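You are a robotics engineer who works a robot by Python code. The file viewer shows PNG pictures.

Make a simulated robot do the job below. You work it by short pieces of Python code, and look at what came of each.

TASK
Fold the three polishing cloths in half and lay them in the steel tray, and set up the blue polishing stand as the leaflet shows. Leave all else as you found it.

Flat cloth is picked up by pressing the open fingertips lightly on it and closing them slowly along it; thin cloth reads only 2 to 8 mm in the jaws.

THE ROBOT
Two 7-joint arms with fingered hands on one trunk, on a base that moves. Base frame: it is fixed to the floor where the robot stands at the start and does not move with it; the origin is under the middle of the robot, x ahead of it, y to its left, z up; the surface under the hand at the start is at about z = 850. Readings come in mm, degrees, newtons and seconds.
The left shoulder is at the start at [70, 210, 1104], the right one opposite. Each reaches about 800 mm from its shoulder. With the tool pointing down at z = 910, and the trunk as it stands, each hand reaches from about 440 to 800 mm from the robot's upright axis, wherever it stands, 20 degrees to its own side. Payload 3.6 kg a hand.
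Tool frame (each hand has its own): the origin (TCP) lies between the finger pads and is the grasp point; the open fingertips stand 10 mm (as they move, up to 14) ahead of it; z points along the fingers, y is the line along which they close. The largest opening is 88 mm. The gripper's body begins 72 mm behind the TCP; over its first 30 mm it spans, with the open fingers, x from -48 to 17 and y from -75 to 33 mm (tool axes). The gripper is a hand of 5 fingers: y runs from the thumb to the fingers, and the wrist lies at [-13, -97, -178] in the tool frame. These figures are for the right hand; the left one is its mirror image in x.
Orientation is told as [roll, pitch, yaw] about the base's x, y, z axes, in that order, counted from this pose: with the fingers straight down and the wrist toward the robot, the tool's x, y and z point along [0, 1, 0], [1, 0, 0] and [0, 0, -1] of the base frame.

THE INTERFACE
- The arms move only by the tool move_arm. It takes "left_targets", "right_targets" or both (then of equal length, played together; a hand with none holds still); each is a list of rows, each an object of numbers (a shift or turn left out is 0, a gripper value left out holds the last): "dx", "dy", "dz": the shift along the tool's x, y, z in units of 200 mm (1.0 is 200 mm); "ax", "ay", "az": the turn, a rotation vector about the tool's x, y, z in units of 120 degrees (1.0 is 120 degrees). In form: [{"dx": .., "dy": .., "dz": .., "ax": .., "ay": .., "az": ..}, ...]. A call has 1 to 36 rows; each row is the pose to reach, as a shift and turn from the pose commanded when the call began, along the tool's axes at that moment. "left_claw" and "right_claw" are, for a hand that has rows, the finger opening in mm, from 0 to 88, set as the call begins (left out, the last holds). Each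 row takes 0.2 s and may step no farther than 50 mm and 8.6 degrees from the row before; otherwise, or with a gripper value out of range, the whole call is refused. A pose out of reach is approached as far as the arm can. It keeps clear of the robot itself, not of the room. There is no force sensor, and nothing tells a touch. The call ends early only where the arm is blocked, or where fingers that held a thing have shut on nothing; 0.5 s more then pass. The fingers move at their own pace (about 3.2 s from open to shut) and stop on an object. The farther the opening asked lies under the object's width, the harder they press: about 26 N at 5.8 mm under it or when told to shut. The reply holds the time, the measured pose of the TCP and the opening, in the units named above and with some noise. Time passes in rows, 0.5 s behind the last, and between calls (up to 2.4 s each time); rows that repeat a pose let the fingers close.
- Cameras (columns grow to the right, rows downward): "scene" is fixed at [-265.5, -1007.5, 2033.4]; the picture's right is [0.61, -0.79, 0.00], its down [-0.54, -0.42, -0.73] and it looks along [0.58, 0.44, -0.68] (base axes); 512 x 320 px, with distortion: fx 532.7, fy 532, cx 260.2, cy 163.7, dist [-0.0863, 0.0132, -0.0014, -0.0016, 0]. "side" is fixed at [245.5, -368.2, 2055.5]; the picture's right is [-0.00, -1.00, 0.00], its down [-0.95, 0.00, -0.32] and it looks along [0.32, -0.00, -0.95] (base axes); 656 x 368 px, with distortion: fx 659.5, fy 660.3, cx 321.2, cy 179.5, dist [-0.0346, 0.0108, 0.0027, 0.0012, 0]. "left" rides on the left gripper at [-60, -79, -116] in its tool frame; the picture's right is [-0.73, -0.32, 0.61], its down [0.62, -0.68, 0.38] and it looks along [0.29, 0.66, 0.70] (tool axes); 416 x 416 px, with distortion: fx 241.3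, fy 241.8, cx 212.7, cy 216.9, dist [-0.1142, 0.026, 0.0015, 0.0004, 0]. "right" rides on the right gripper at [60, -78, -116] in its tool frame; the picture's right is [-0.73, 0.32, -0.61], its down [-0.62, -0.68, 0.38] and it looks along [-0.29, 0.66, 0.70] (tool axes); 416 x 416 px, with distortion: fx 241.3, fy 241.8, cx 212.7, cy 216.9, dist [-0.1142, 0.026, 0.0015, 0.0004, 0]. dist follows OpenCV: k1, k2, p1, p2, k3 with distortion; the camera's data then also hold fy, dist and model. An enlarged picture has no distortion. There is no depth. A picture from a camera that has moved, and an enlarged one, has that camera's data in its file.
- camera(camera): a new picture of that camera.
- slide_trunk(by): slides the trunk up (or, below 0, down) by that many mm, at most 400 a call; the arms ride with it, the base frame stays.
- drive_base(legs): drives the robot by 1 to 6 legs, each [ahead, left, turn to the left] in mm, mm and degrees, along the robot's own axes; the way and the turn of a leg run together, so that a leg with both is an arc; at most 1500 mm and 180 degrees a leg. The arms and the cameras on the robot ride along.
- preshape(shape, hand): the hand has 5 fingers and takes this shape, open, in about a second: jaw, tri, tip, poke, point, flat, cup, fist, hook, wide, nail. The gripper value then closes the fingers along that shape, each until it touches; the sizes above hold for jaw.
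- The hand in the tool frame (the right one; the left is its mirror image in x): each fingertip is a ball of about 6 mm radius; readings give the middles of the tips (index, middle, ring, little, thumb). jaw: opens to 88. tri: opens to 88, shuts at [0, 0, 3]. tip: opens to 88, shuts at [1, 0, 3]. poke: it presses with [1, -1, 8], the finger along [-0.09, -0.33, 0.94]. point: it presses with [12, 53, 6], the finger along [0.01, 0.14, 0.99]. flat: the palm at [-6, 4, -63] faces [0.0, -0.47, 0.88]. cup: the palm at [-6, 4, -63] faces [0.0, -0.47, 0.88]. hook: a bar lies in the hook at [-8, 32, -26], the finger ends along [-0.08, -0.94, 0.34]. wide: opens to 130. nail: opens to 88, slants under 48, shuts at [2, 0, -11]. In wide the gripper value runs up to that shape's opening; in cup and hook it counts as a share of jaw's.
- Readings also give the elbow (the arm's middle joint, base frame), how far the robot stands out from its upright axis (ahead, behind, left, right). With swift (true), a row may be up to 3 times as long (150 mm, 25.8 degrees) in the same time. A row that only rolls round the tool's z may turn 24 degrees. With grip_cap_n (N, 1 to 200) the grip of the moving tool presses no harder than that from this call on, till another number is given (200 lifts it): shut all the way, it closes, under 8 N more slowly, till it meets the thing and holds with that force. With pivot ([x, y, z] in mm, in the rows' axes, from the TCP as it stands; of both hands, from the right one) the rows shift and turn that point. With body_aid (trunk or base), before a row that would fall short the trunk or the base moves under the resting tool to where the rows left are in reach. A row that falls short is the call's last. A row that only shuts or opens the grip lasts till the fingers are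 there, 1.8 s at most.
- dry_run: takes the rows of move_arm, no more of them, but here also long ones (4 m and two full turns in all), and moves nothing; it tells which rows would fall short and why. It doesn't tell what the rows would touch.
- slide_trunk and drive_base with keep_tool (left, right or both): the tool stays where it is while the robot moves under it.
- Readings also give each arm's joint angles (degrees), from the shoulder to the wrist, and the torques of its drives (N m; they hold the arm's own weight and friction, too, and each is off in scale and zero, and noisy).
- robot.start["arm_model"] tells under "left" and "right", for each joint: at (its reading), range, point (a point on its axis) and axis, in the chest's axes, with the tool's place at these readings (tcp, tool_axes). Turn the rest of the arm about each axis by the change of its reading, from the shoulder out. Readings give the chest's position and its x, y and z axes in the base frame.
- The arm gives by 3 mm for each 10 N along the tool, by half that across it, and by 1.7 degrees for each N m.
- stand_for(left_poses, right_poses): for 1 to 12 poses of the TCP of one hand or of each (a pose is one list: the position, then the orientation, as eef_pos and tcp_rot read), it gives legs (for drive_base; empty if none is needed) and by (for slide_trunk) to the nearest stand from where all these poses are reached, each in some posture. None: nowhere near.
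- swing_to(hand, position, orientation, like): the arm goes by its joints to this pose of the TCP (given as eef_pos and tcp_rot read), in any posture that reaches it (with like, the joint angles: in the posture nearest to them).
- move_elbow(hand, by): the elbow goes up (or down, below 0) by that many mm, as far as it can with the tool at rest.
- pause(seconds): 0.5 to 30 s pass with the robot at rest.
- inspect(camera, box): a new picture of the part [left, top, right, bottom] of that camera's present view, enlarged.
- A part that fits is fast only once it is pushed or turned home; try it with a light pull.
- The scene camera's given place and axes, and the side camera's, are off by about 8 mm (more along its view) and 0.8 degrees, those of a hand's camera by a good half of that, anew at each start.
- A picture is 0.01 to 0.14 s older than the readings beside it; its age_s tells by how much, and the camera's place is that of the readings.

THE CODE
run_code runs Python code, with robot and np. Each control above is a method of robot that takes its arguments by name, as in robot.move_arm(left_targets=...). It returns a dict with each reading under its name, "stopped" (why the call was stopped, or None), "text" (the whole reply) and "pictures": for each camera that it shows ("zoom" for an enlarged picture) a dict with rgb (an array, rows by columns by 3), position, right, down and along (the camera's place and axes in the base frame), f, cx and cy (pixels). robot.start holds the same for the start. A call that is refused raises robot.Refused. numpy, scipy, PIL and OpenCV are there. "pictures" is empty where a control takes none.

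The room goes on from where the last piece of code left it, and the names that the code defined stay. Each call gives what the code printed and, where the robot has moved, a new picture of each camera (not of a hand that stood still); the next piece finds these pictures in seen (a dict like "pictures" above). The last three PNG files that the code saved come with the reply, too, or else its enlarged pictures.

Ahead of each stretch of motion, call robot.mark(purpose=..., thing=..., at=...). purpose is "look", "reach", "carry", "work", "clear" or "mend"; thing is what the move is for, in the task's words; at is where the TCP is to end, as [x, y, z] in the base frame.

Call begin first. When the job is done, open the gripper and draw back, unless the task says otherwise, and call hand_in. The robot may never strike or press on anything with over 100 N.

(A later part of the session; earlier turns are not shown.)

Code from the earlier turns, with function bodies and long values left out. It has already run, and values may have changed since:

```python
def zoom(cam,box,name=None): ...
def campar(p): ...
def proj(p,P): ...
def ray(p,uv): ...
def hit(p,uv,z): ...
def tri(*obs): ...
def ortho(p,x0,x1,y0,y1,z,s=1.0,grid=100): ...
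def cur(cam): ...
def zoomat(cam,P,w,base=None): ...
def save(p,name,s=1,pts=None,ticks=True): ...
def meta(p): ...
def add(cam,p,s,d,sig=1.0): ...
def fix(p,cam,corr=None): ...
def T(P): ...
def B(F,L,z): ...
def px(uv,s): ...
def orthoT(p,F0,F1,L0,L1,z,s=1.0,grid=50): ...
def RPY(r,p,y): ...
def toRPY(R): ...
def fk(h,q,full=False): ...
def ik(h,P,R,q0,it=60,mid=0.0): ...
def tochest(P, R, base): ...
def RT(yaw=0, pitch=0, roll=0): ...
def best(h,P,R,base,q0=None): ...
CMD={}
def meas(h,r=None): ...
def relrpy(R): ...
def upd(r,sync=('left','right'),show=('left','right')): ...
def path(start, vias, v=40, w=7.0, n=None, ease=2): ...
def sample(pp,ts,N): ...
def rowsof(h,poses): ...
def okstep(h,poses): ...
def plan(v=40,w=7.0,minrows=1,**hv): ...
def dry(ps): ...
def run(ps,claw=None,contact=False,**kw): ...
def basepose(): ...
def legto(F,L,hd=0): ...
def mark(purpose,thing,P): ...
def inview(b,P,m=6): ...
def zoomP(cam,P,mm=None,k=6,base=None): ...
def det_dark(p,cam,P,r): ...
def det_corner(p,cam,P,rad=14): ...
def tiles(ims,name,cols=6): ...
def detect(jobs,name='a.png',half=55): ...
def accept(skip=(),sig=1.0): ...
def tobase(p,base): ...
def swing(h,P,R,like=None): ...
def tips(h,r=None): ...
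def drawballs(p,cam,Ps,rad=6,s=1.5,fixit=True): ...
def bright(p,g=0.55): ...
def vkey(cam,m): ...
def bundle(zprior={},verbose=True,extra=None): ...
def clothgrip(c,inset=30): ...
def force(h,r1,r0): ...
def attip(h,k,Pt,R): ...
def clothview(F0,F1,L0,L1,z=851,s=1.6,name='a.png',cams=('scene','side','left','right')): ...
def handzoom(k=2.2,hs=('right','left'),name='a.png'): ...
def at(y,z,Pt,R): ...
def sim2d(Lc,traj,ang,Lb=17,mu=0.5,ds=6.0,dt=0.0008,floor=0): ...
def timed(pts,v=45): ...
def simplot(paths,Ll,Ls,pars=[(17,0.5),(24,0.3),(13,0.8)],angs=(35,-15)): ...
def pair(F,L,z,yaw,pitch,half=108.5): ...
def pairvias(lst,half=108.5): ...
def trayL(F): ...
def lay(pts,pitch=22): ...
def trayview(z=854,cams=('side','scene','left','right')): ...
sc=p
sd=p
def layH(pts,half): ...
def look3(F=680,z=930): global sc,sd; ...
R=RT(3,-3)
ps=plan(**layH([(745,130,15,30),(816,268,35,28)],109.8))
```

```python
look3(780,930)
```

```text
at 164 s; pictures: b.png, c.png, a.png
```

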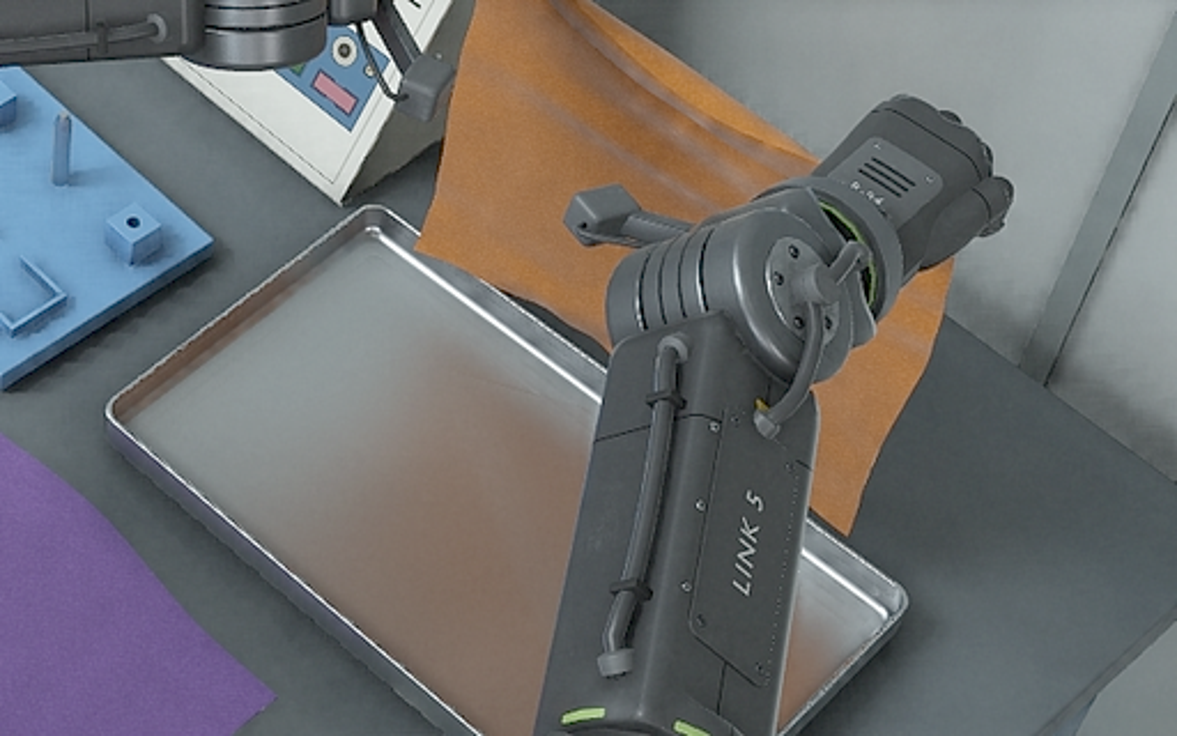

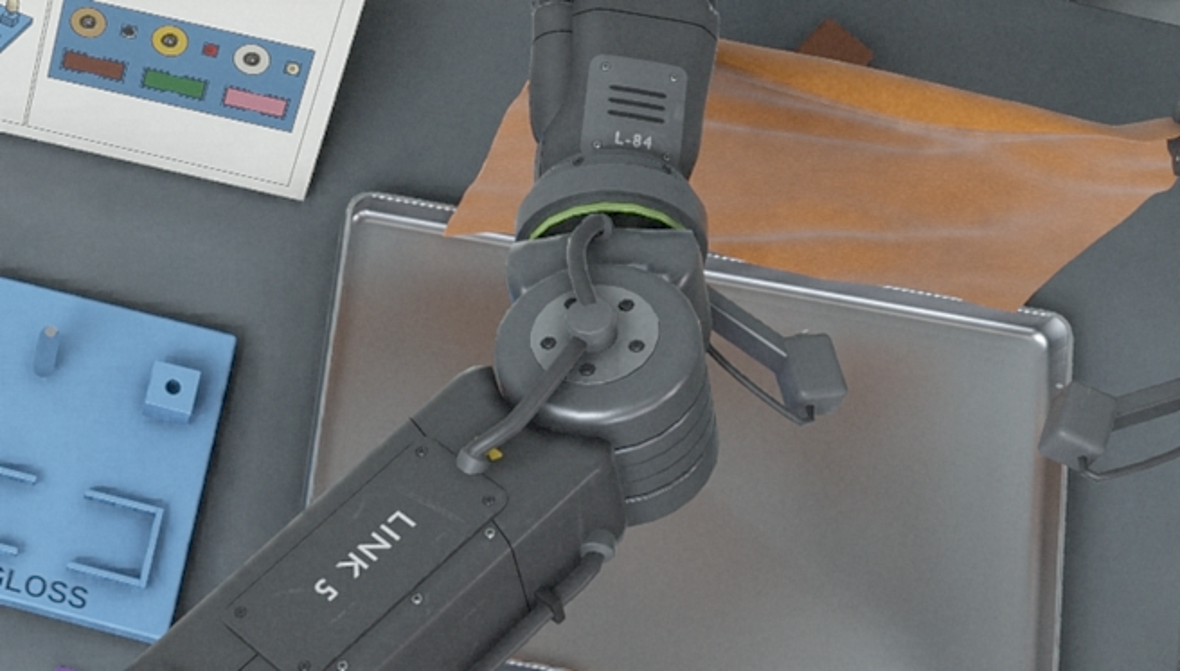

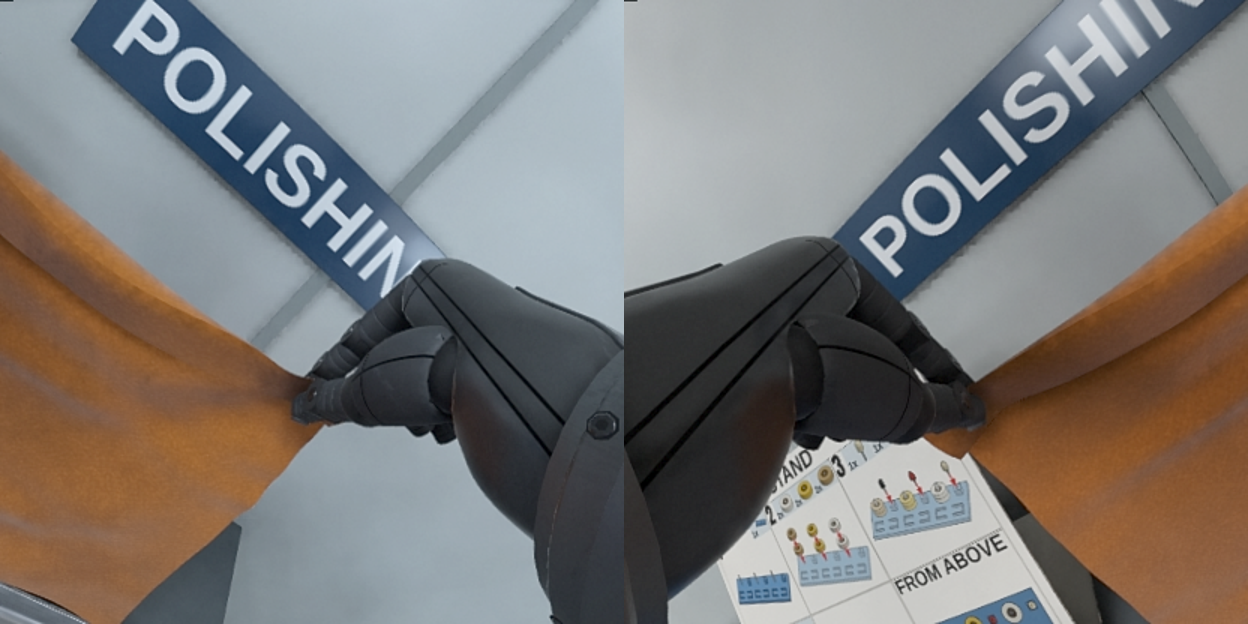

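```python
for a,b in [((414,250),(445,235)),((848,537),(1017,312))]:
    X,e=tri((fix(sc,'scene'),px(a,2.3)),(fix(sd,'side'),px(b,1.8))); print(T(X),e)
```

```text
[ 815.8 -473.3  886.1] [0.6, 0.6]
[ 834.2 -740.3  899.1] [0.4, 0.4]
at 164 s; pictures: none, as the robot has not moved
```

```python
ps=plan(**layH([(811,245,34,12),(790,218,30,12),(690,116,18,20),(608,38,8,18)],109.8)); dry(ps)
r=run(ps)
trayview(z=856)
```

```text
rows 20 ['every row is in reach']
  err left [ 0.1  0.7 -0.9]
  err right [0.3 0.2 0. ]
t 169.5 stopped None base [  -0.4 -582.9] 0.6 chest 1181.9
  left [ 605.1 -501.8  895.1] ypr [2.7 8.1 0.1] open 0.0 q [81.0, 29.0, -100.0, 95.0, 34.0, -66.0, 86.0] elb [ 345. -246. 1133.] tq [10.62, -0.94, 8.03, 0.17, -0.68, 0.21, 0.08]
  right [ 615.4 -721.7  896. ] ypr [ 2.3  7.8 -0.1] open 0.0 q [75.0, 40.0, -91.0, 97.0, 34.0, -60.0, 72.0] elb [ 319. -968. 1115.] tq [14.03, 0.73, 6.17, 1.1, -0.48, 0.15, 0.05]
  >> ["left joints allow a turn about the tool's z of: [50.0, -90.0]", "right joints allow a turn about the tool's z of: [100.0, -40.0]"]
at 170 s; pictures: scene, right, left, side, a.png, b.png
```

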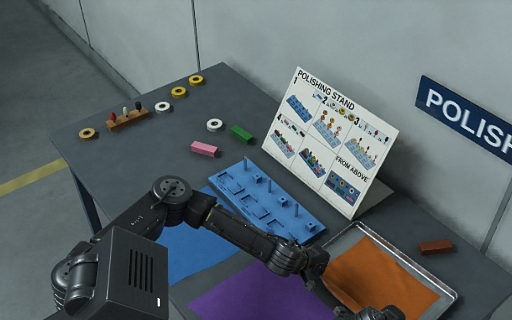

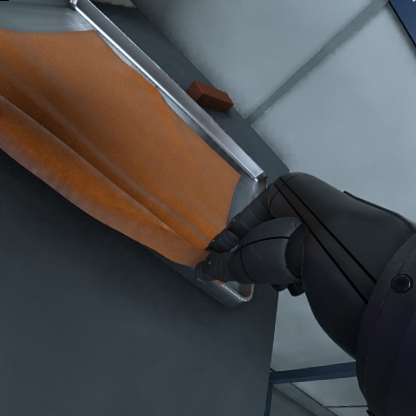

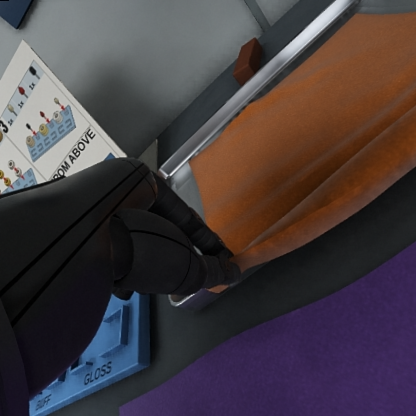

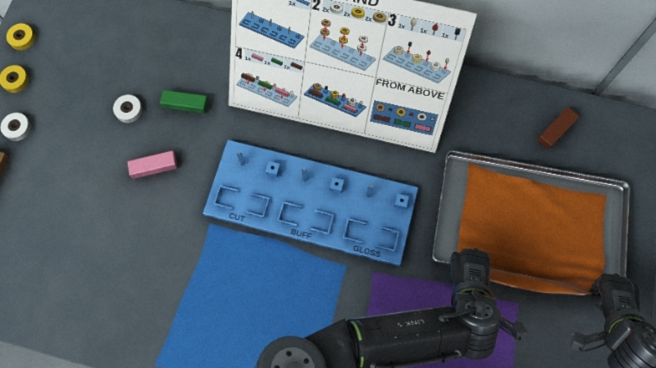

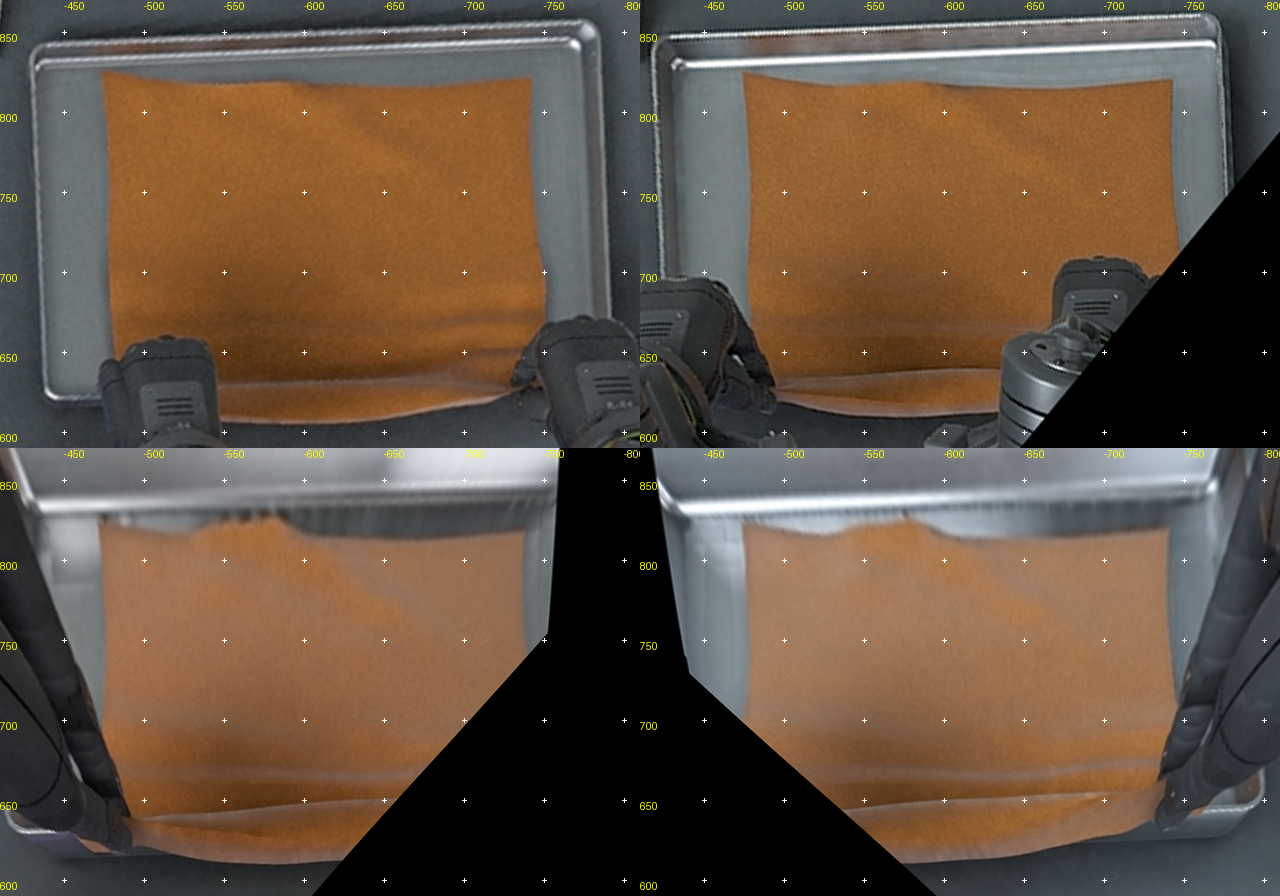

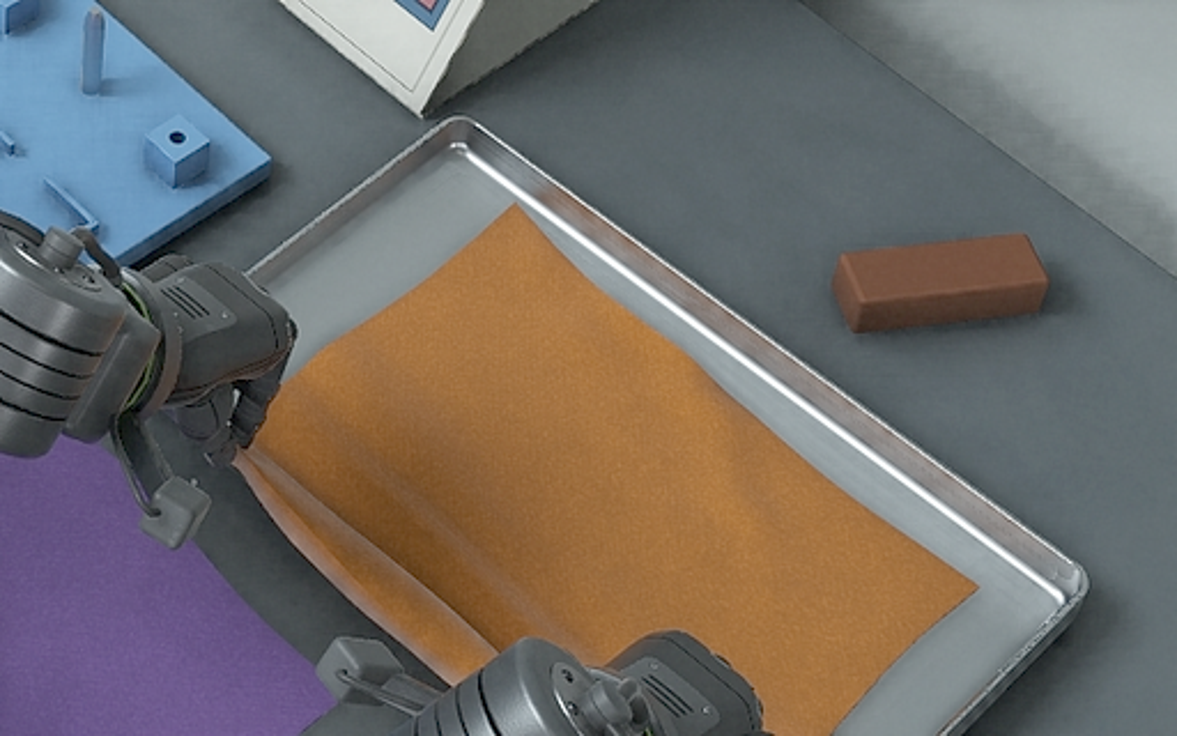

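```python
R=RT(-0.5,0.1)
aL=B(687,-502,859.6); aR=B(685,-724,860.5)
mark('mend','orange polishing cloth',aL)
pl,pr=CMD['left'][0],CMD['right'][0]
ps=plan(left=[(pl+B(0,0,4),RT(2.6,8),2),(pl+B(12,0,22),RT(2,6),10),(aL+B(-4,0,32),R,20),(aL,R,8)],right=[(pr+B(0,0,4),RT(2.6,8),2),(pr+B(12,0,22),RT(2,6),10),(aR+B(-4,0,32),R,20),(aR,R,8)]); dry(ps)
r=run(ps,claw=24,contact=True,grip_cap_n=200)
for h in('left','right'): print(r[h+'_fingertips'],T(tips(h)[0]),T(tips(h)[4]))
trayview(z=856)
```

```text
rows 13 ['every row is in reach']
  err left [-0.2 -0.3  3.6]
  err right [0.1 0.9 1.2]
t 172.7 stopped None base [  -0.4 -582.9] 0.6 chest 1180.9
  left [ 686.8 -502.3  863.2] ypr [-0.4  0.2  0.1] open 25.2 q [79.0, 16.0, -98.0, 59.0, 54.0, -51.0, 59.0] elb [ 366. -314. 1119.] tq [8.9, -0.51, 3.95, -0.08, -0.04, -0.05, 0.01]
  right [ 685.1 -723.1  861.7] ypr [-0.3  0.2  0.1] open 22.3 q [75.0, 26.0, -91.0, 66.0, 50.0, -52.0, 55.0] elb [ 353. -900. 1107.] tq [14.72, 0.4, 4.6, 0.88, -0.31, 0.26, 0.06]
  >> ["left joints allow a turn about the tool's z of: [60.0, -50.0]", "right joints allow a turn about the tool's z of: [60.0, -60.0]"]
[[0.1, 17.0, 3.4], [6.5, -3.2, -40.7], [20.5, -6.0, -46.5], [31.2, -6.7, -52.4], [0.2, -18.0, 2.2]] [ 703.9 -502.4  859.9] [ 668.9 -502.   860.9]
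[[1.3, 6.7, -0.5], [-6.6, -2.8, -41.8], [-21.3, -6.1, -49.3], [-30.8, -6.9, -54.0], [1.1, -7.4, -1.3]] [ 691.8 -721.9  862.2] [ 677.7 -722.   863. ]
at 173 s; pictures: scene, right, left, side, a.png, b.png
```

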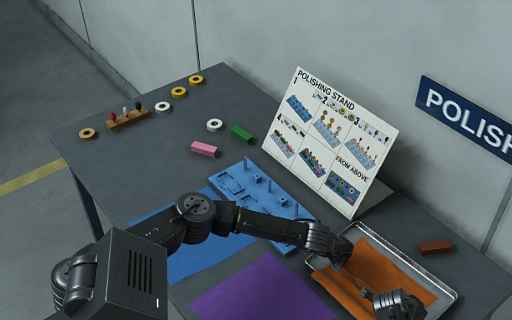

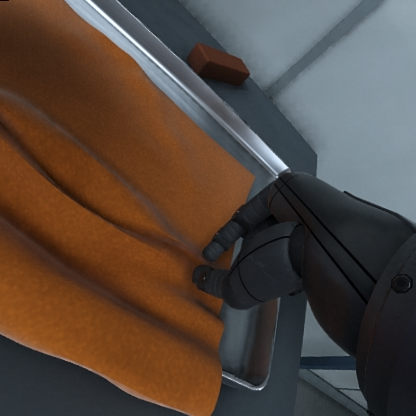

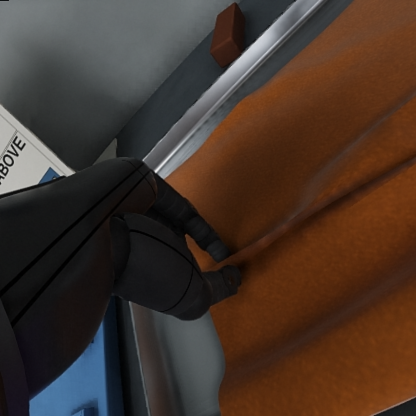

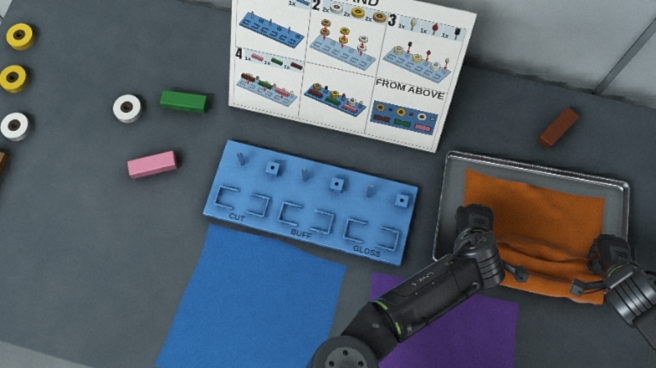

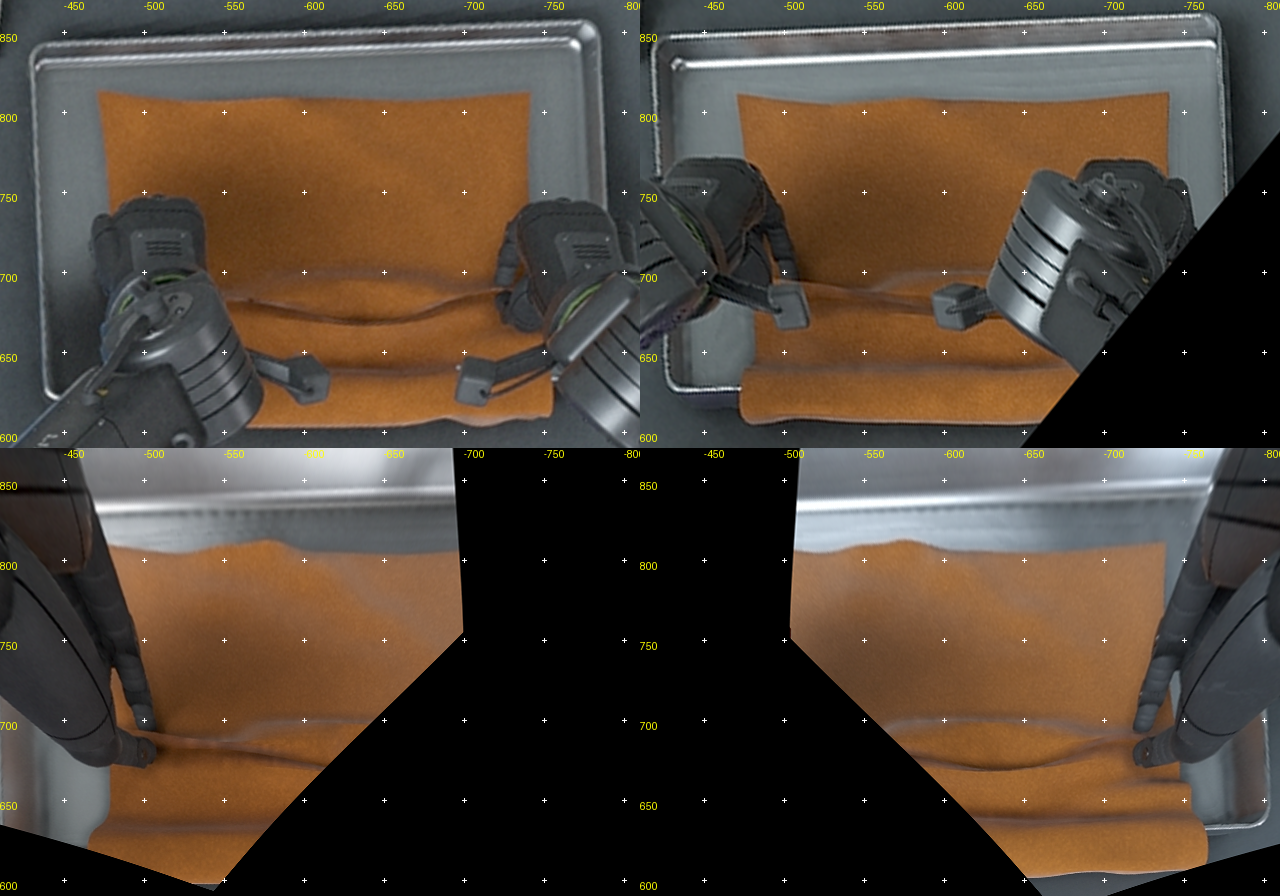

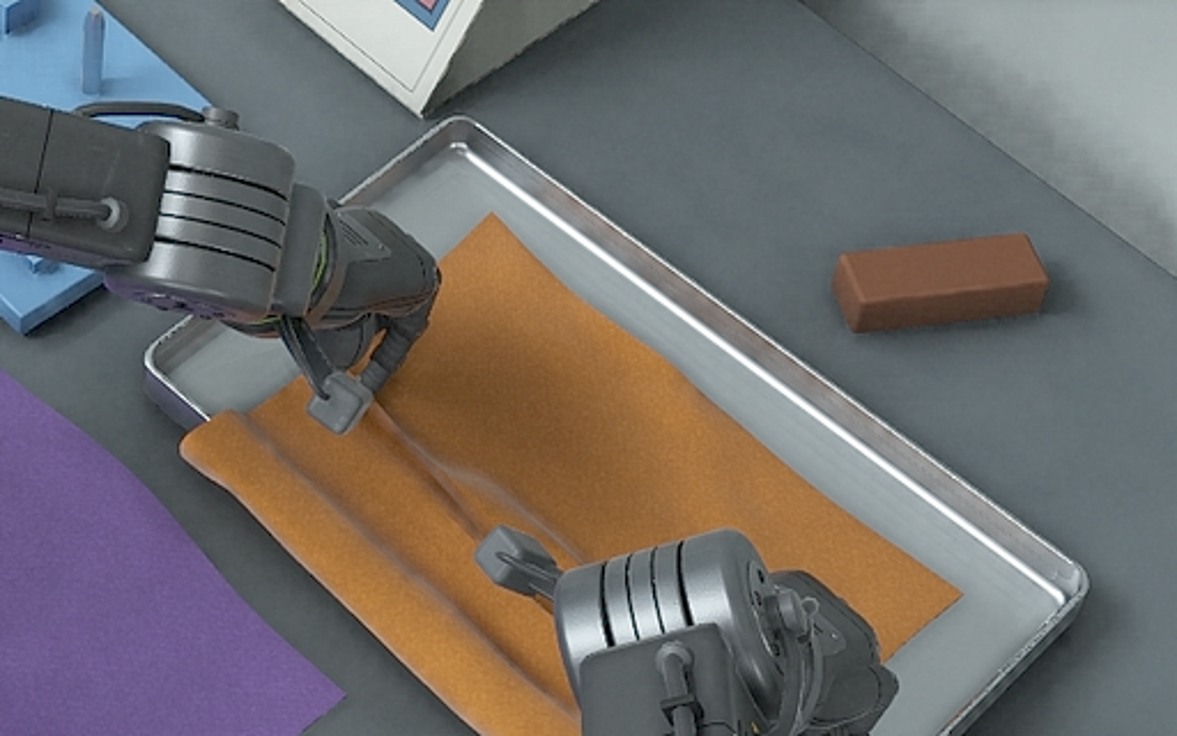

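```python
handzoom(k=4)
```

```text
at 173 s; pictures: a.png
```

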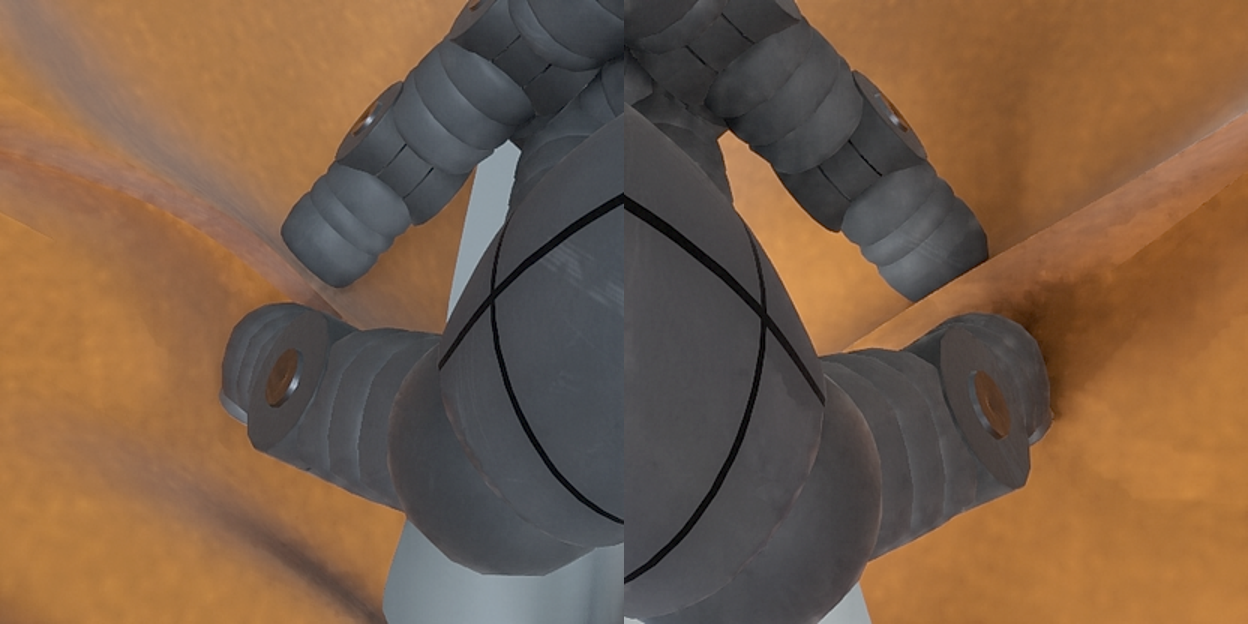

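```python
mark('work','orange polishing cloth',B(686,-502,900))
r=run({'left':[(aL+B(0,0,-1.5),R)]*3,'right':[(aR+B(0,0,-2.0),R)]*3},claw=0,contact=True,grip_cap_n=15)
for h in('left','right'): print(r[h+'_fingertips'])
handzoom(k=4)
```

```text
err left [-0.8 -0.2  3.8]
  err right [0.3 1.6 4.6]
t 174.6 stopped None base [  -0.5 -582.8] 0.6 chest 1181.0
  left [ 686.2 -502.2  861.9] ypr [-0.4  0.3  0. ] open 9.8 q [79.0, 16.0, -98.0, 59.0, 54.0, -51.0, 59.0] elb [ 365. -315. 1118.] tq [9.17, -0.62, 4.05, 0.2, 0.11, -0.15, -0.04]
  right [ 685.3 -722.4  863.1] ypr [-0.3  0.4  0.2] open 9.2 q [75.0, 26.0, -91.0, 66.0, 50.0, -52.0, 55.0] elb [ 353. -900. 1107.] tq [11.17, 1.35, 2.36, -0.03, -0.08, -0.49, -0.11]
  >> ["left joints allow a turn about the tool's z of: [60.0, -50.0]", "right joints allow a turn about the tool's z of: [60.0, -60.0]"]
[[-0.4, 5.9, 2.0], [6.9, -2.1, -49.0], [21.3, -3.5, -55.1], [31.7, -3.7, -59.0], [-0.3, -6.3, 0.7]]
[[0.7, 6.6, 1.8], [-7.0, -2.2, -49.2], [-20.9, -4.0, -55.3], [-30.9, -4.0, -59.7], [0.6, -5.1, 0.9]]
at 175 s; pictures: scene, right, left, side, a.png
```

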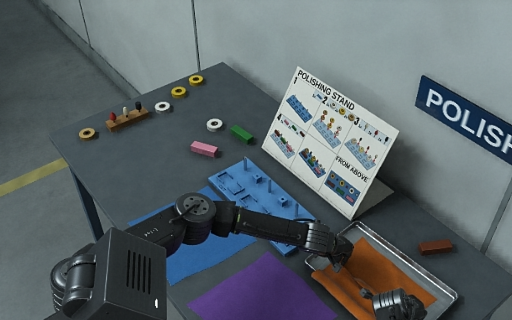

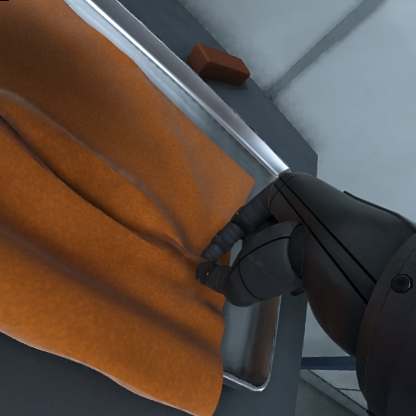

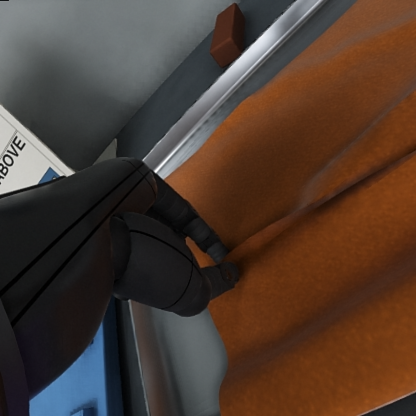

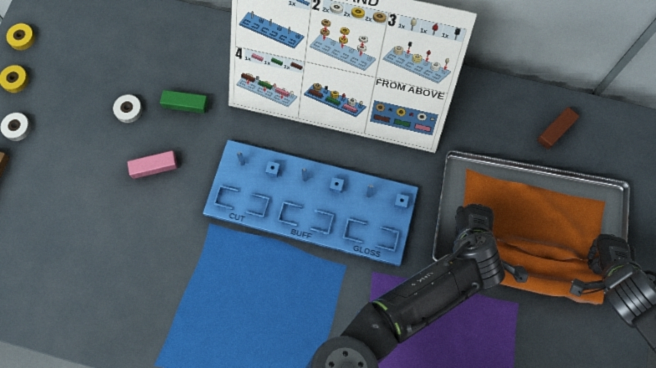

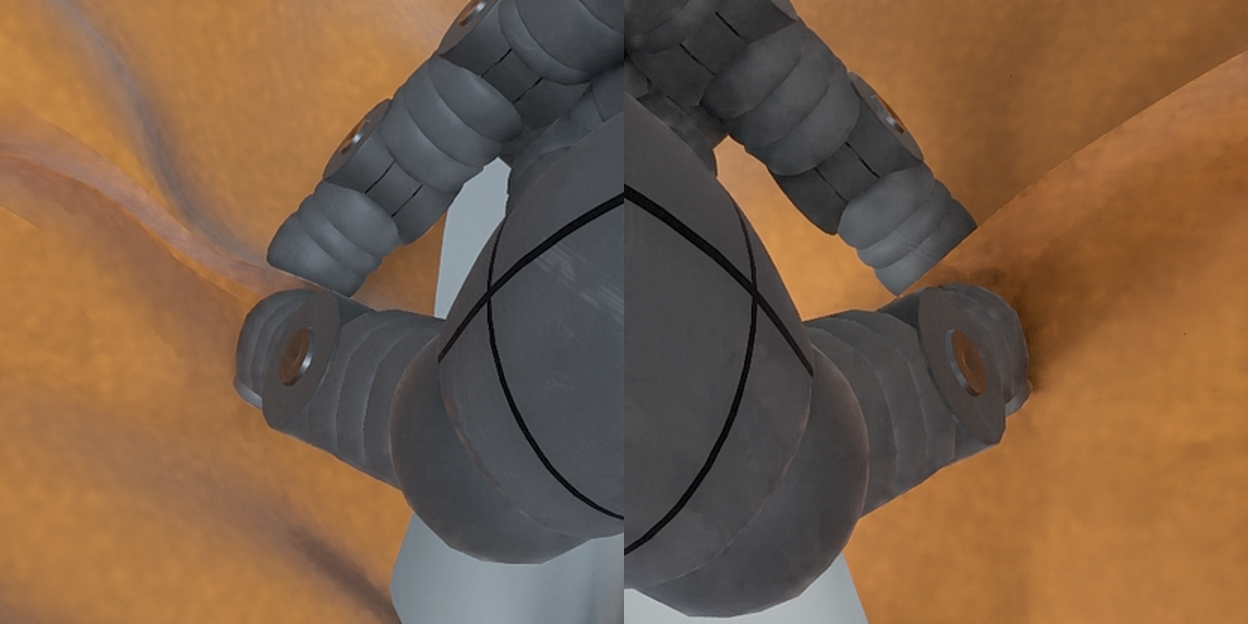

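```python
r=run(plan(left=[(B(684,-502,900),RT(0,4))],right=[(B(685,-724,900),RT(0,4))],v=10))
for h in('left','right'): print(r[h+'_fingertips'])
handzoom(k=2)
```

```text
err left [-0.4  0.3  0.3]
  err right [0.4 0.8 0.4]
t 176.3 stopped None base [  -0.4 -582.9] 0.6 chest 1182.9
  left [ 683.6 -501.7  900.3] ypr [-0.   3.8  0.2] open 8.3 q [83.0, 20.0, -99.0, 69.0, 50.0, -54.0, 66.0] elb [ 364. -294. 1141.] tq [11.46, -1.38, 7.47, 0.26, -0.52, 0.5, 0.04]
  right [ 685.4 -723.2  900.4] ypr [ 0.1  4.2 -0. ] open 6.2 q [78.0, 30.0, -90.0, 74.0, 46.0, -54.0, 59.0] elb [ 349. -919. 1124.] tq [16.12, 0.49, 5.46, 1.0, -0.31, 0.38, 0.01]
  >> ["left joints allow a turn about the tool's z of: [70.0, -60.0]", "right joints allow a turn about the tool's z of: [70.0, -70.0]"]
[[-2.8, 6.2, 1.9], [6.9, -2.1, -49.0], [21.3, -3.5, -55.1], [31.7, -3.7, -59.0], [-1.6, -6.1, 0.3]]
[[0.7, 6.6, 1.8], [-7.0, -2.2, -49.2], [-21.1, -2.8, -55.2], [-31.4, -5.1, -59.3], [-0.3, -5.8, 1.7]]
at 177 s; pictures: scene, right, left, side, a.png
```

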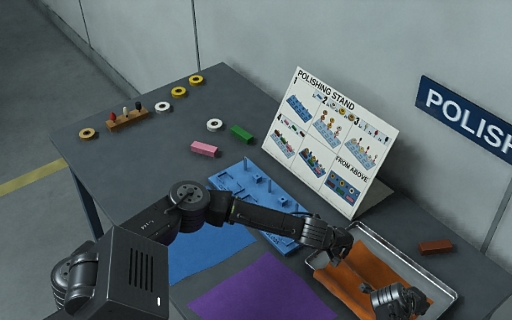

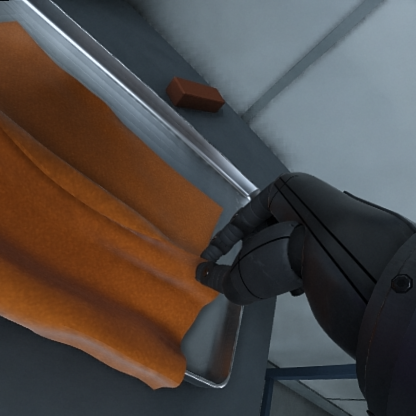

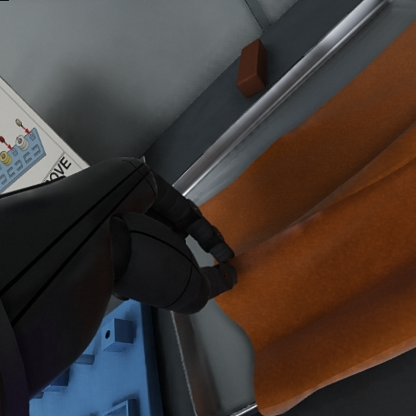

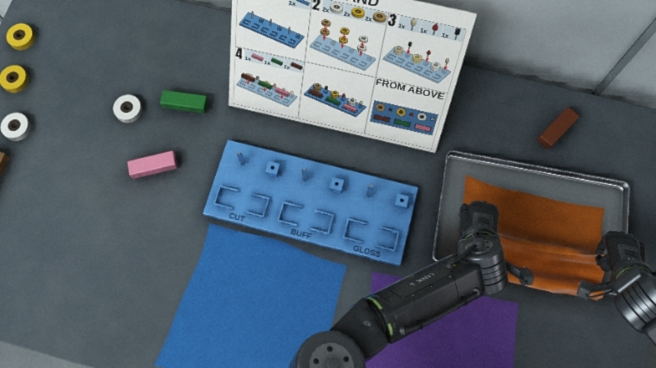

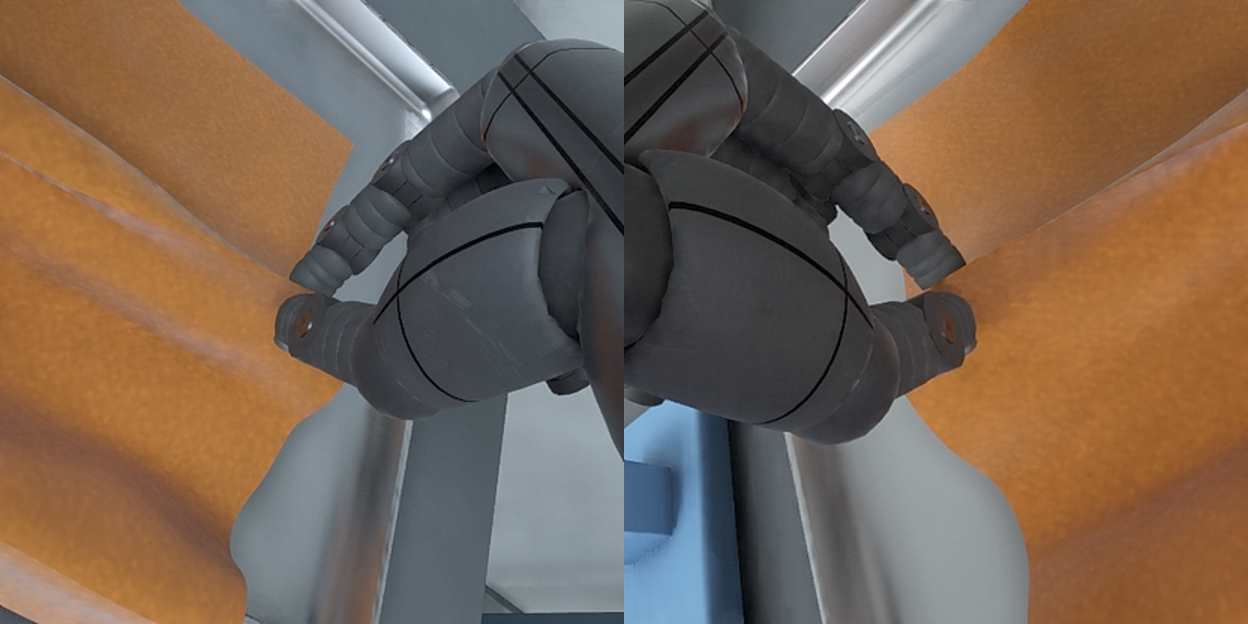

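```python
mark('work','orange polishing cloth',B(800,-493,1018))
ps=plan(**layH([(725,120,14,26),(803,160,28,20)],111)); dry(ps)
r=run(ps)
```

```text
rows 9 ['every row is in reach']
  err left [ 0.8 -0.1  0. ]
  err right [ 0.5  0.1 -0.4]
t 179.9 stopped None base [  -0.4 -582.9] 0.6 chest 1181.8
  left [ 800.7 -492.5 1018. ] ypr [ 2.5 28.1  0.1] open 5.0 q [87.0, 11.0, -95.0, 48.0, 32.0, -41.0, 70.0] elb [ 375. -340. 1163.] tq [12.58, -1.69, 6.19, 0.06, -0.67, 0.52, 0.08]
  right [ 810.6 -714.  1017.6] ypr [ 2.9 27.9 -0.1] open 5.0 q [84.0, 18.0, -86.0, 48.0, 36.0, -35.0, 55.0] elb [ 373. -859. 1150.] tq [17.35, 0.03, 4.72, 0.99, -0.39, 0.43, 0.08]
  >> ["left joints allow a turn about the tool's z of: [20.0, -30.0]", "right joints allow a turn about the tool's z of: [50.0, -10.0]"]
at 180 s; pictures: scene, right, left, side
```

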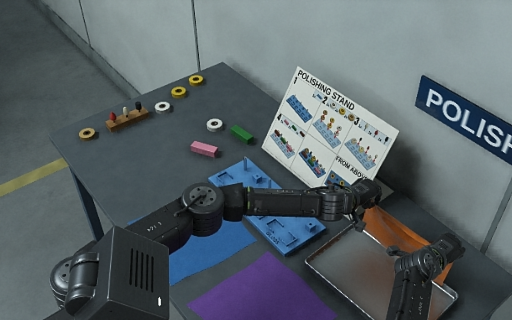

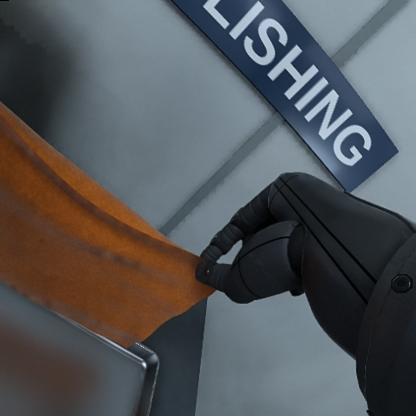

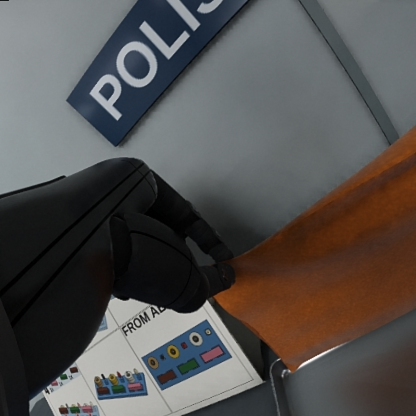

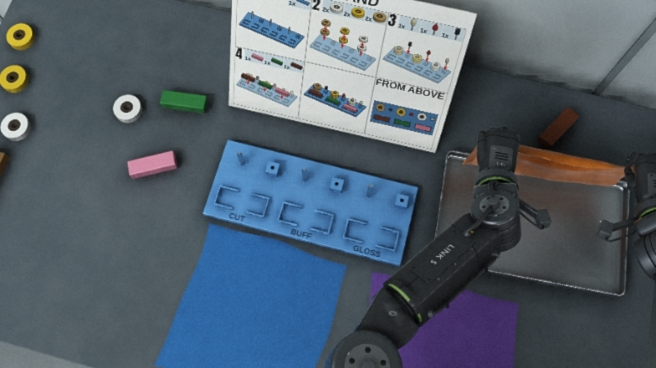

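```python
look3(780,930)
```

```text
at 181 s; pictures: b.png, c.png, a.png
```

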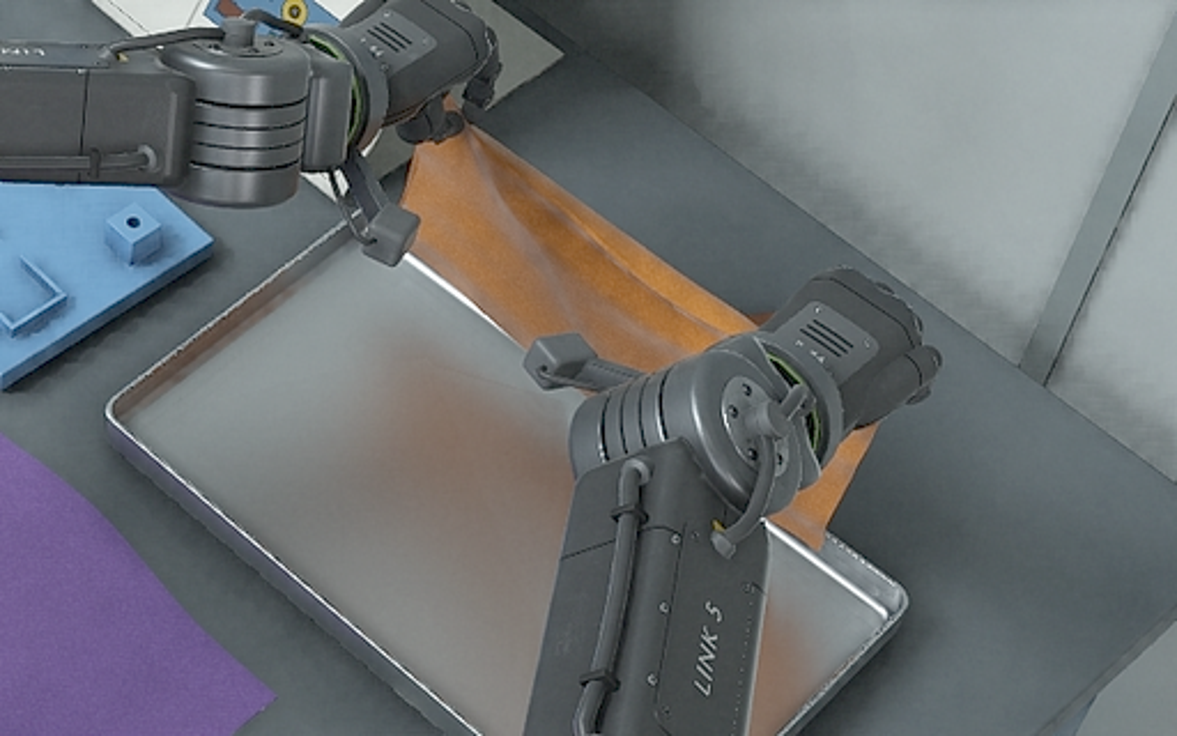

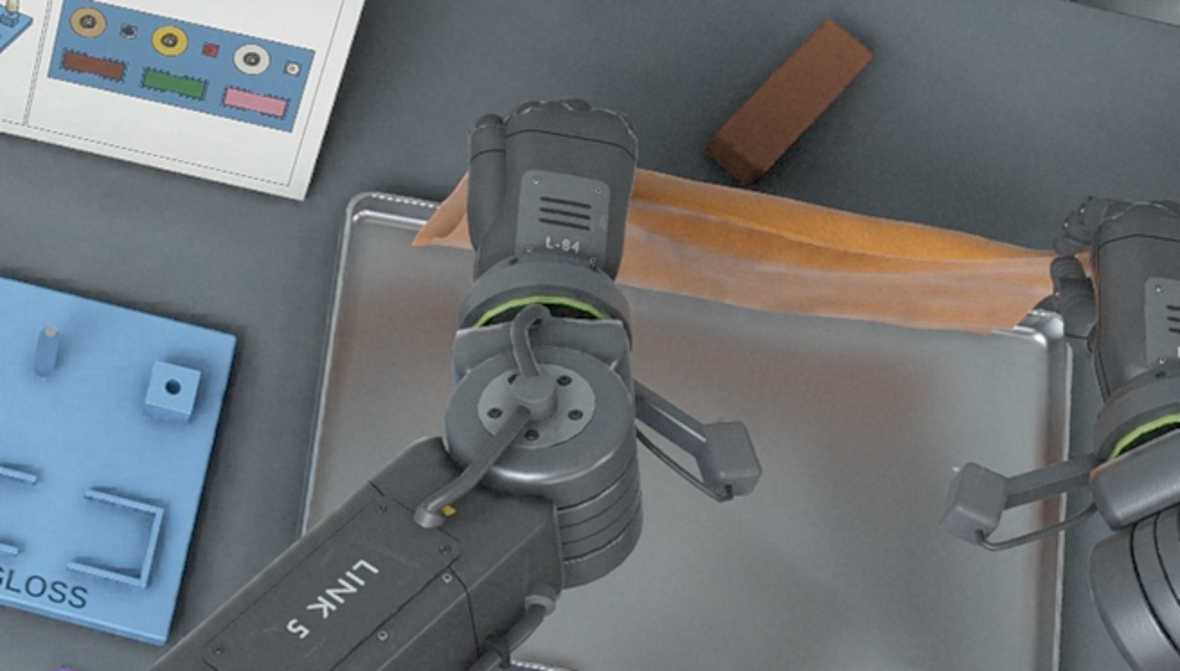

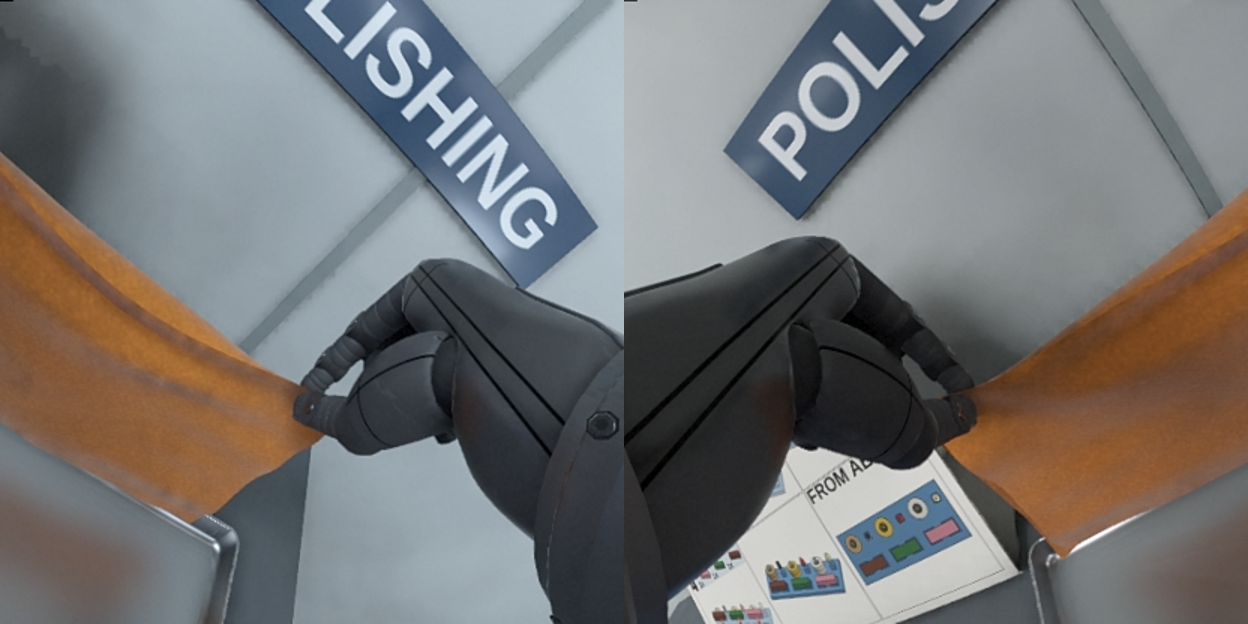

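```python
mark('carry','orange polishing cloth',B(662,-498,871))
ps=plan(**layH([(800,142,28,12),(768,114,26,12),(674,22,17,15),(664,13,15,8)],111)); dry(ps)
r=run(ps)
trayview(z=858)
```

```text
rows 17 ['every row is in reach']
  err left [-0.4 -0.5 -0.3]
  err right [-0.5  0.2 -0.6]
t 185.2 stopped None base [  -0.4 -582.9] 0.6 chest 1182.0
  left [ 660.5 -499.3  870.7] ypr [ 2.8 14.9 -0.1] open 5.0 q [77.0, 24.0, -100.0, 82.0, 24.0, -57.0, 87.0] elb [ 351. -270. 1111.] tq [11.25, -1.43, 8.15, 0.51, -0.64, 0.23, 0.01]
  right [ 670.6 -720.4  870.4] ypr [ 2.2 15.3  0.2] open 5.0 q [70.0, 34.0, -90.0, 83.0, 23.0, -50.0, 74.0] elb [ 328. -941. 1090.] tq [15.05, 0.71, 5.99, 1.41, -0.4, 0.29, 0.02]
  >> ["left joints allow a turn about the tool's z of: [50.0, -90.0]", "right joints allow a turn about the tool's z of: [100.0, -30.0]"]
at 185 s; pictures: scene, right, left, side, a.png, b.png
```

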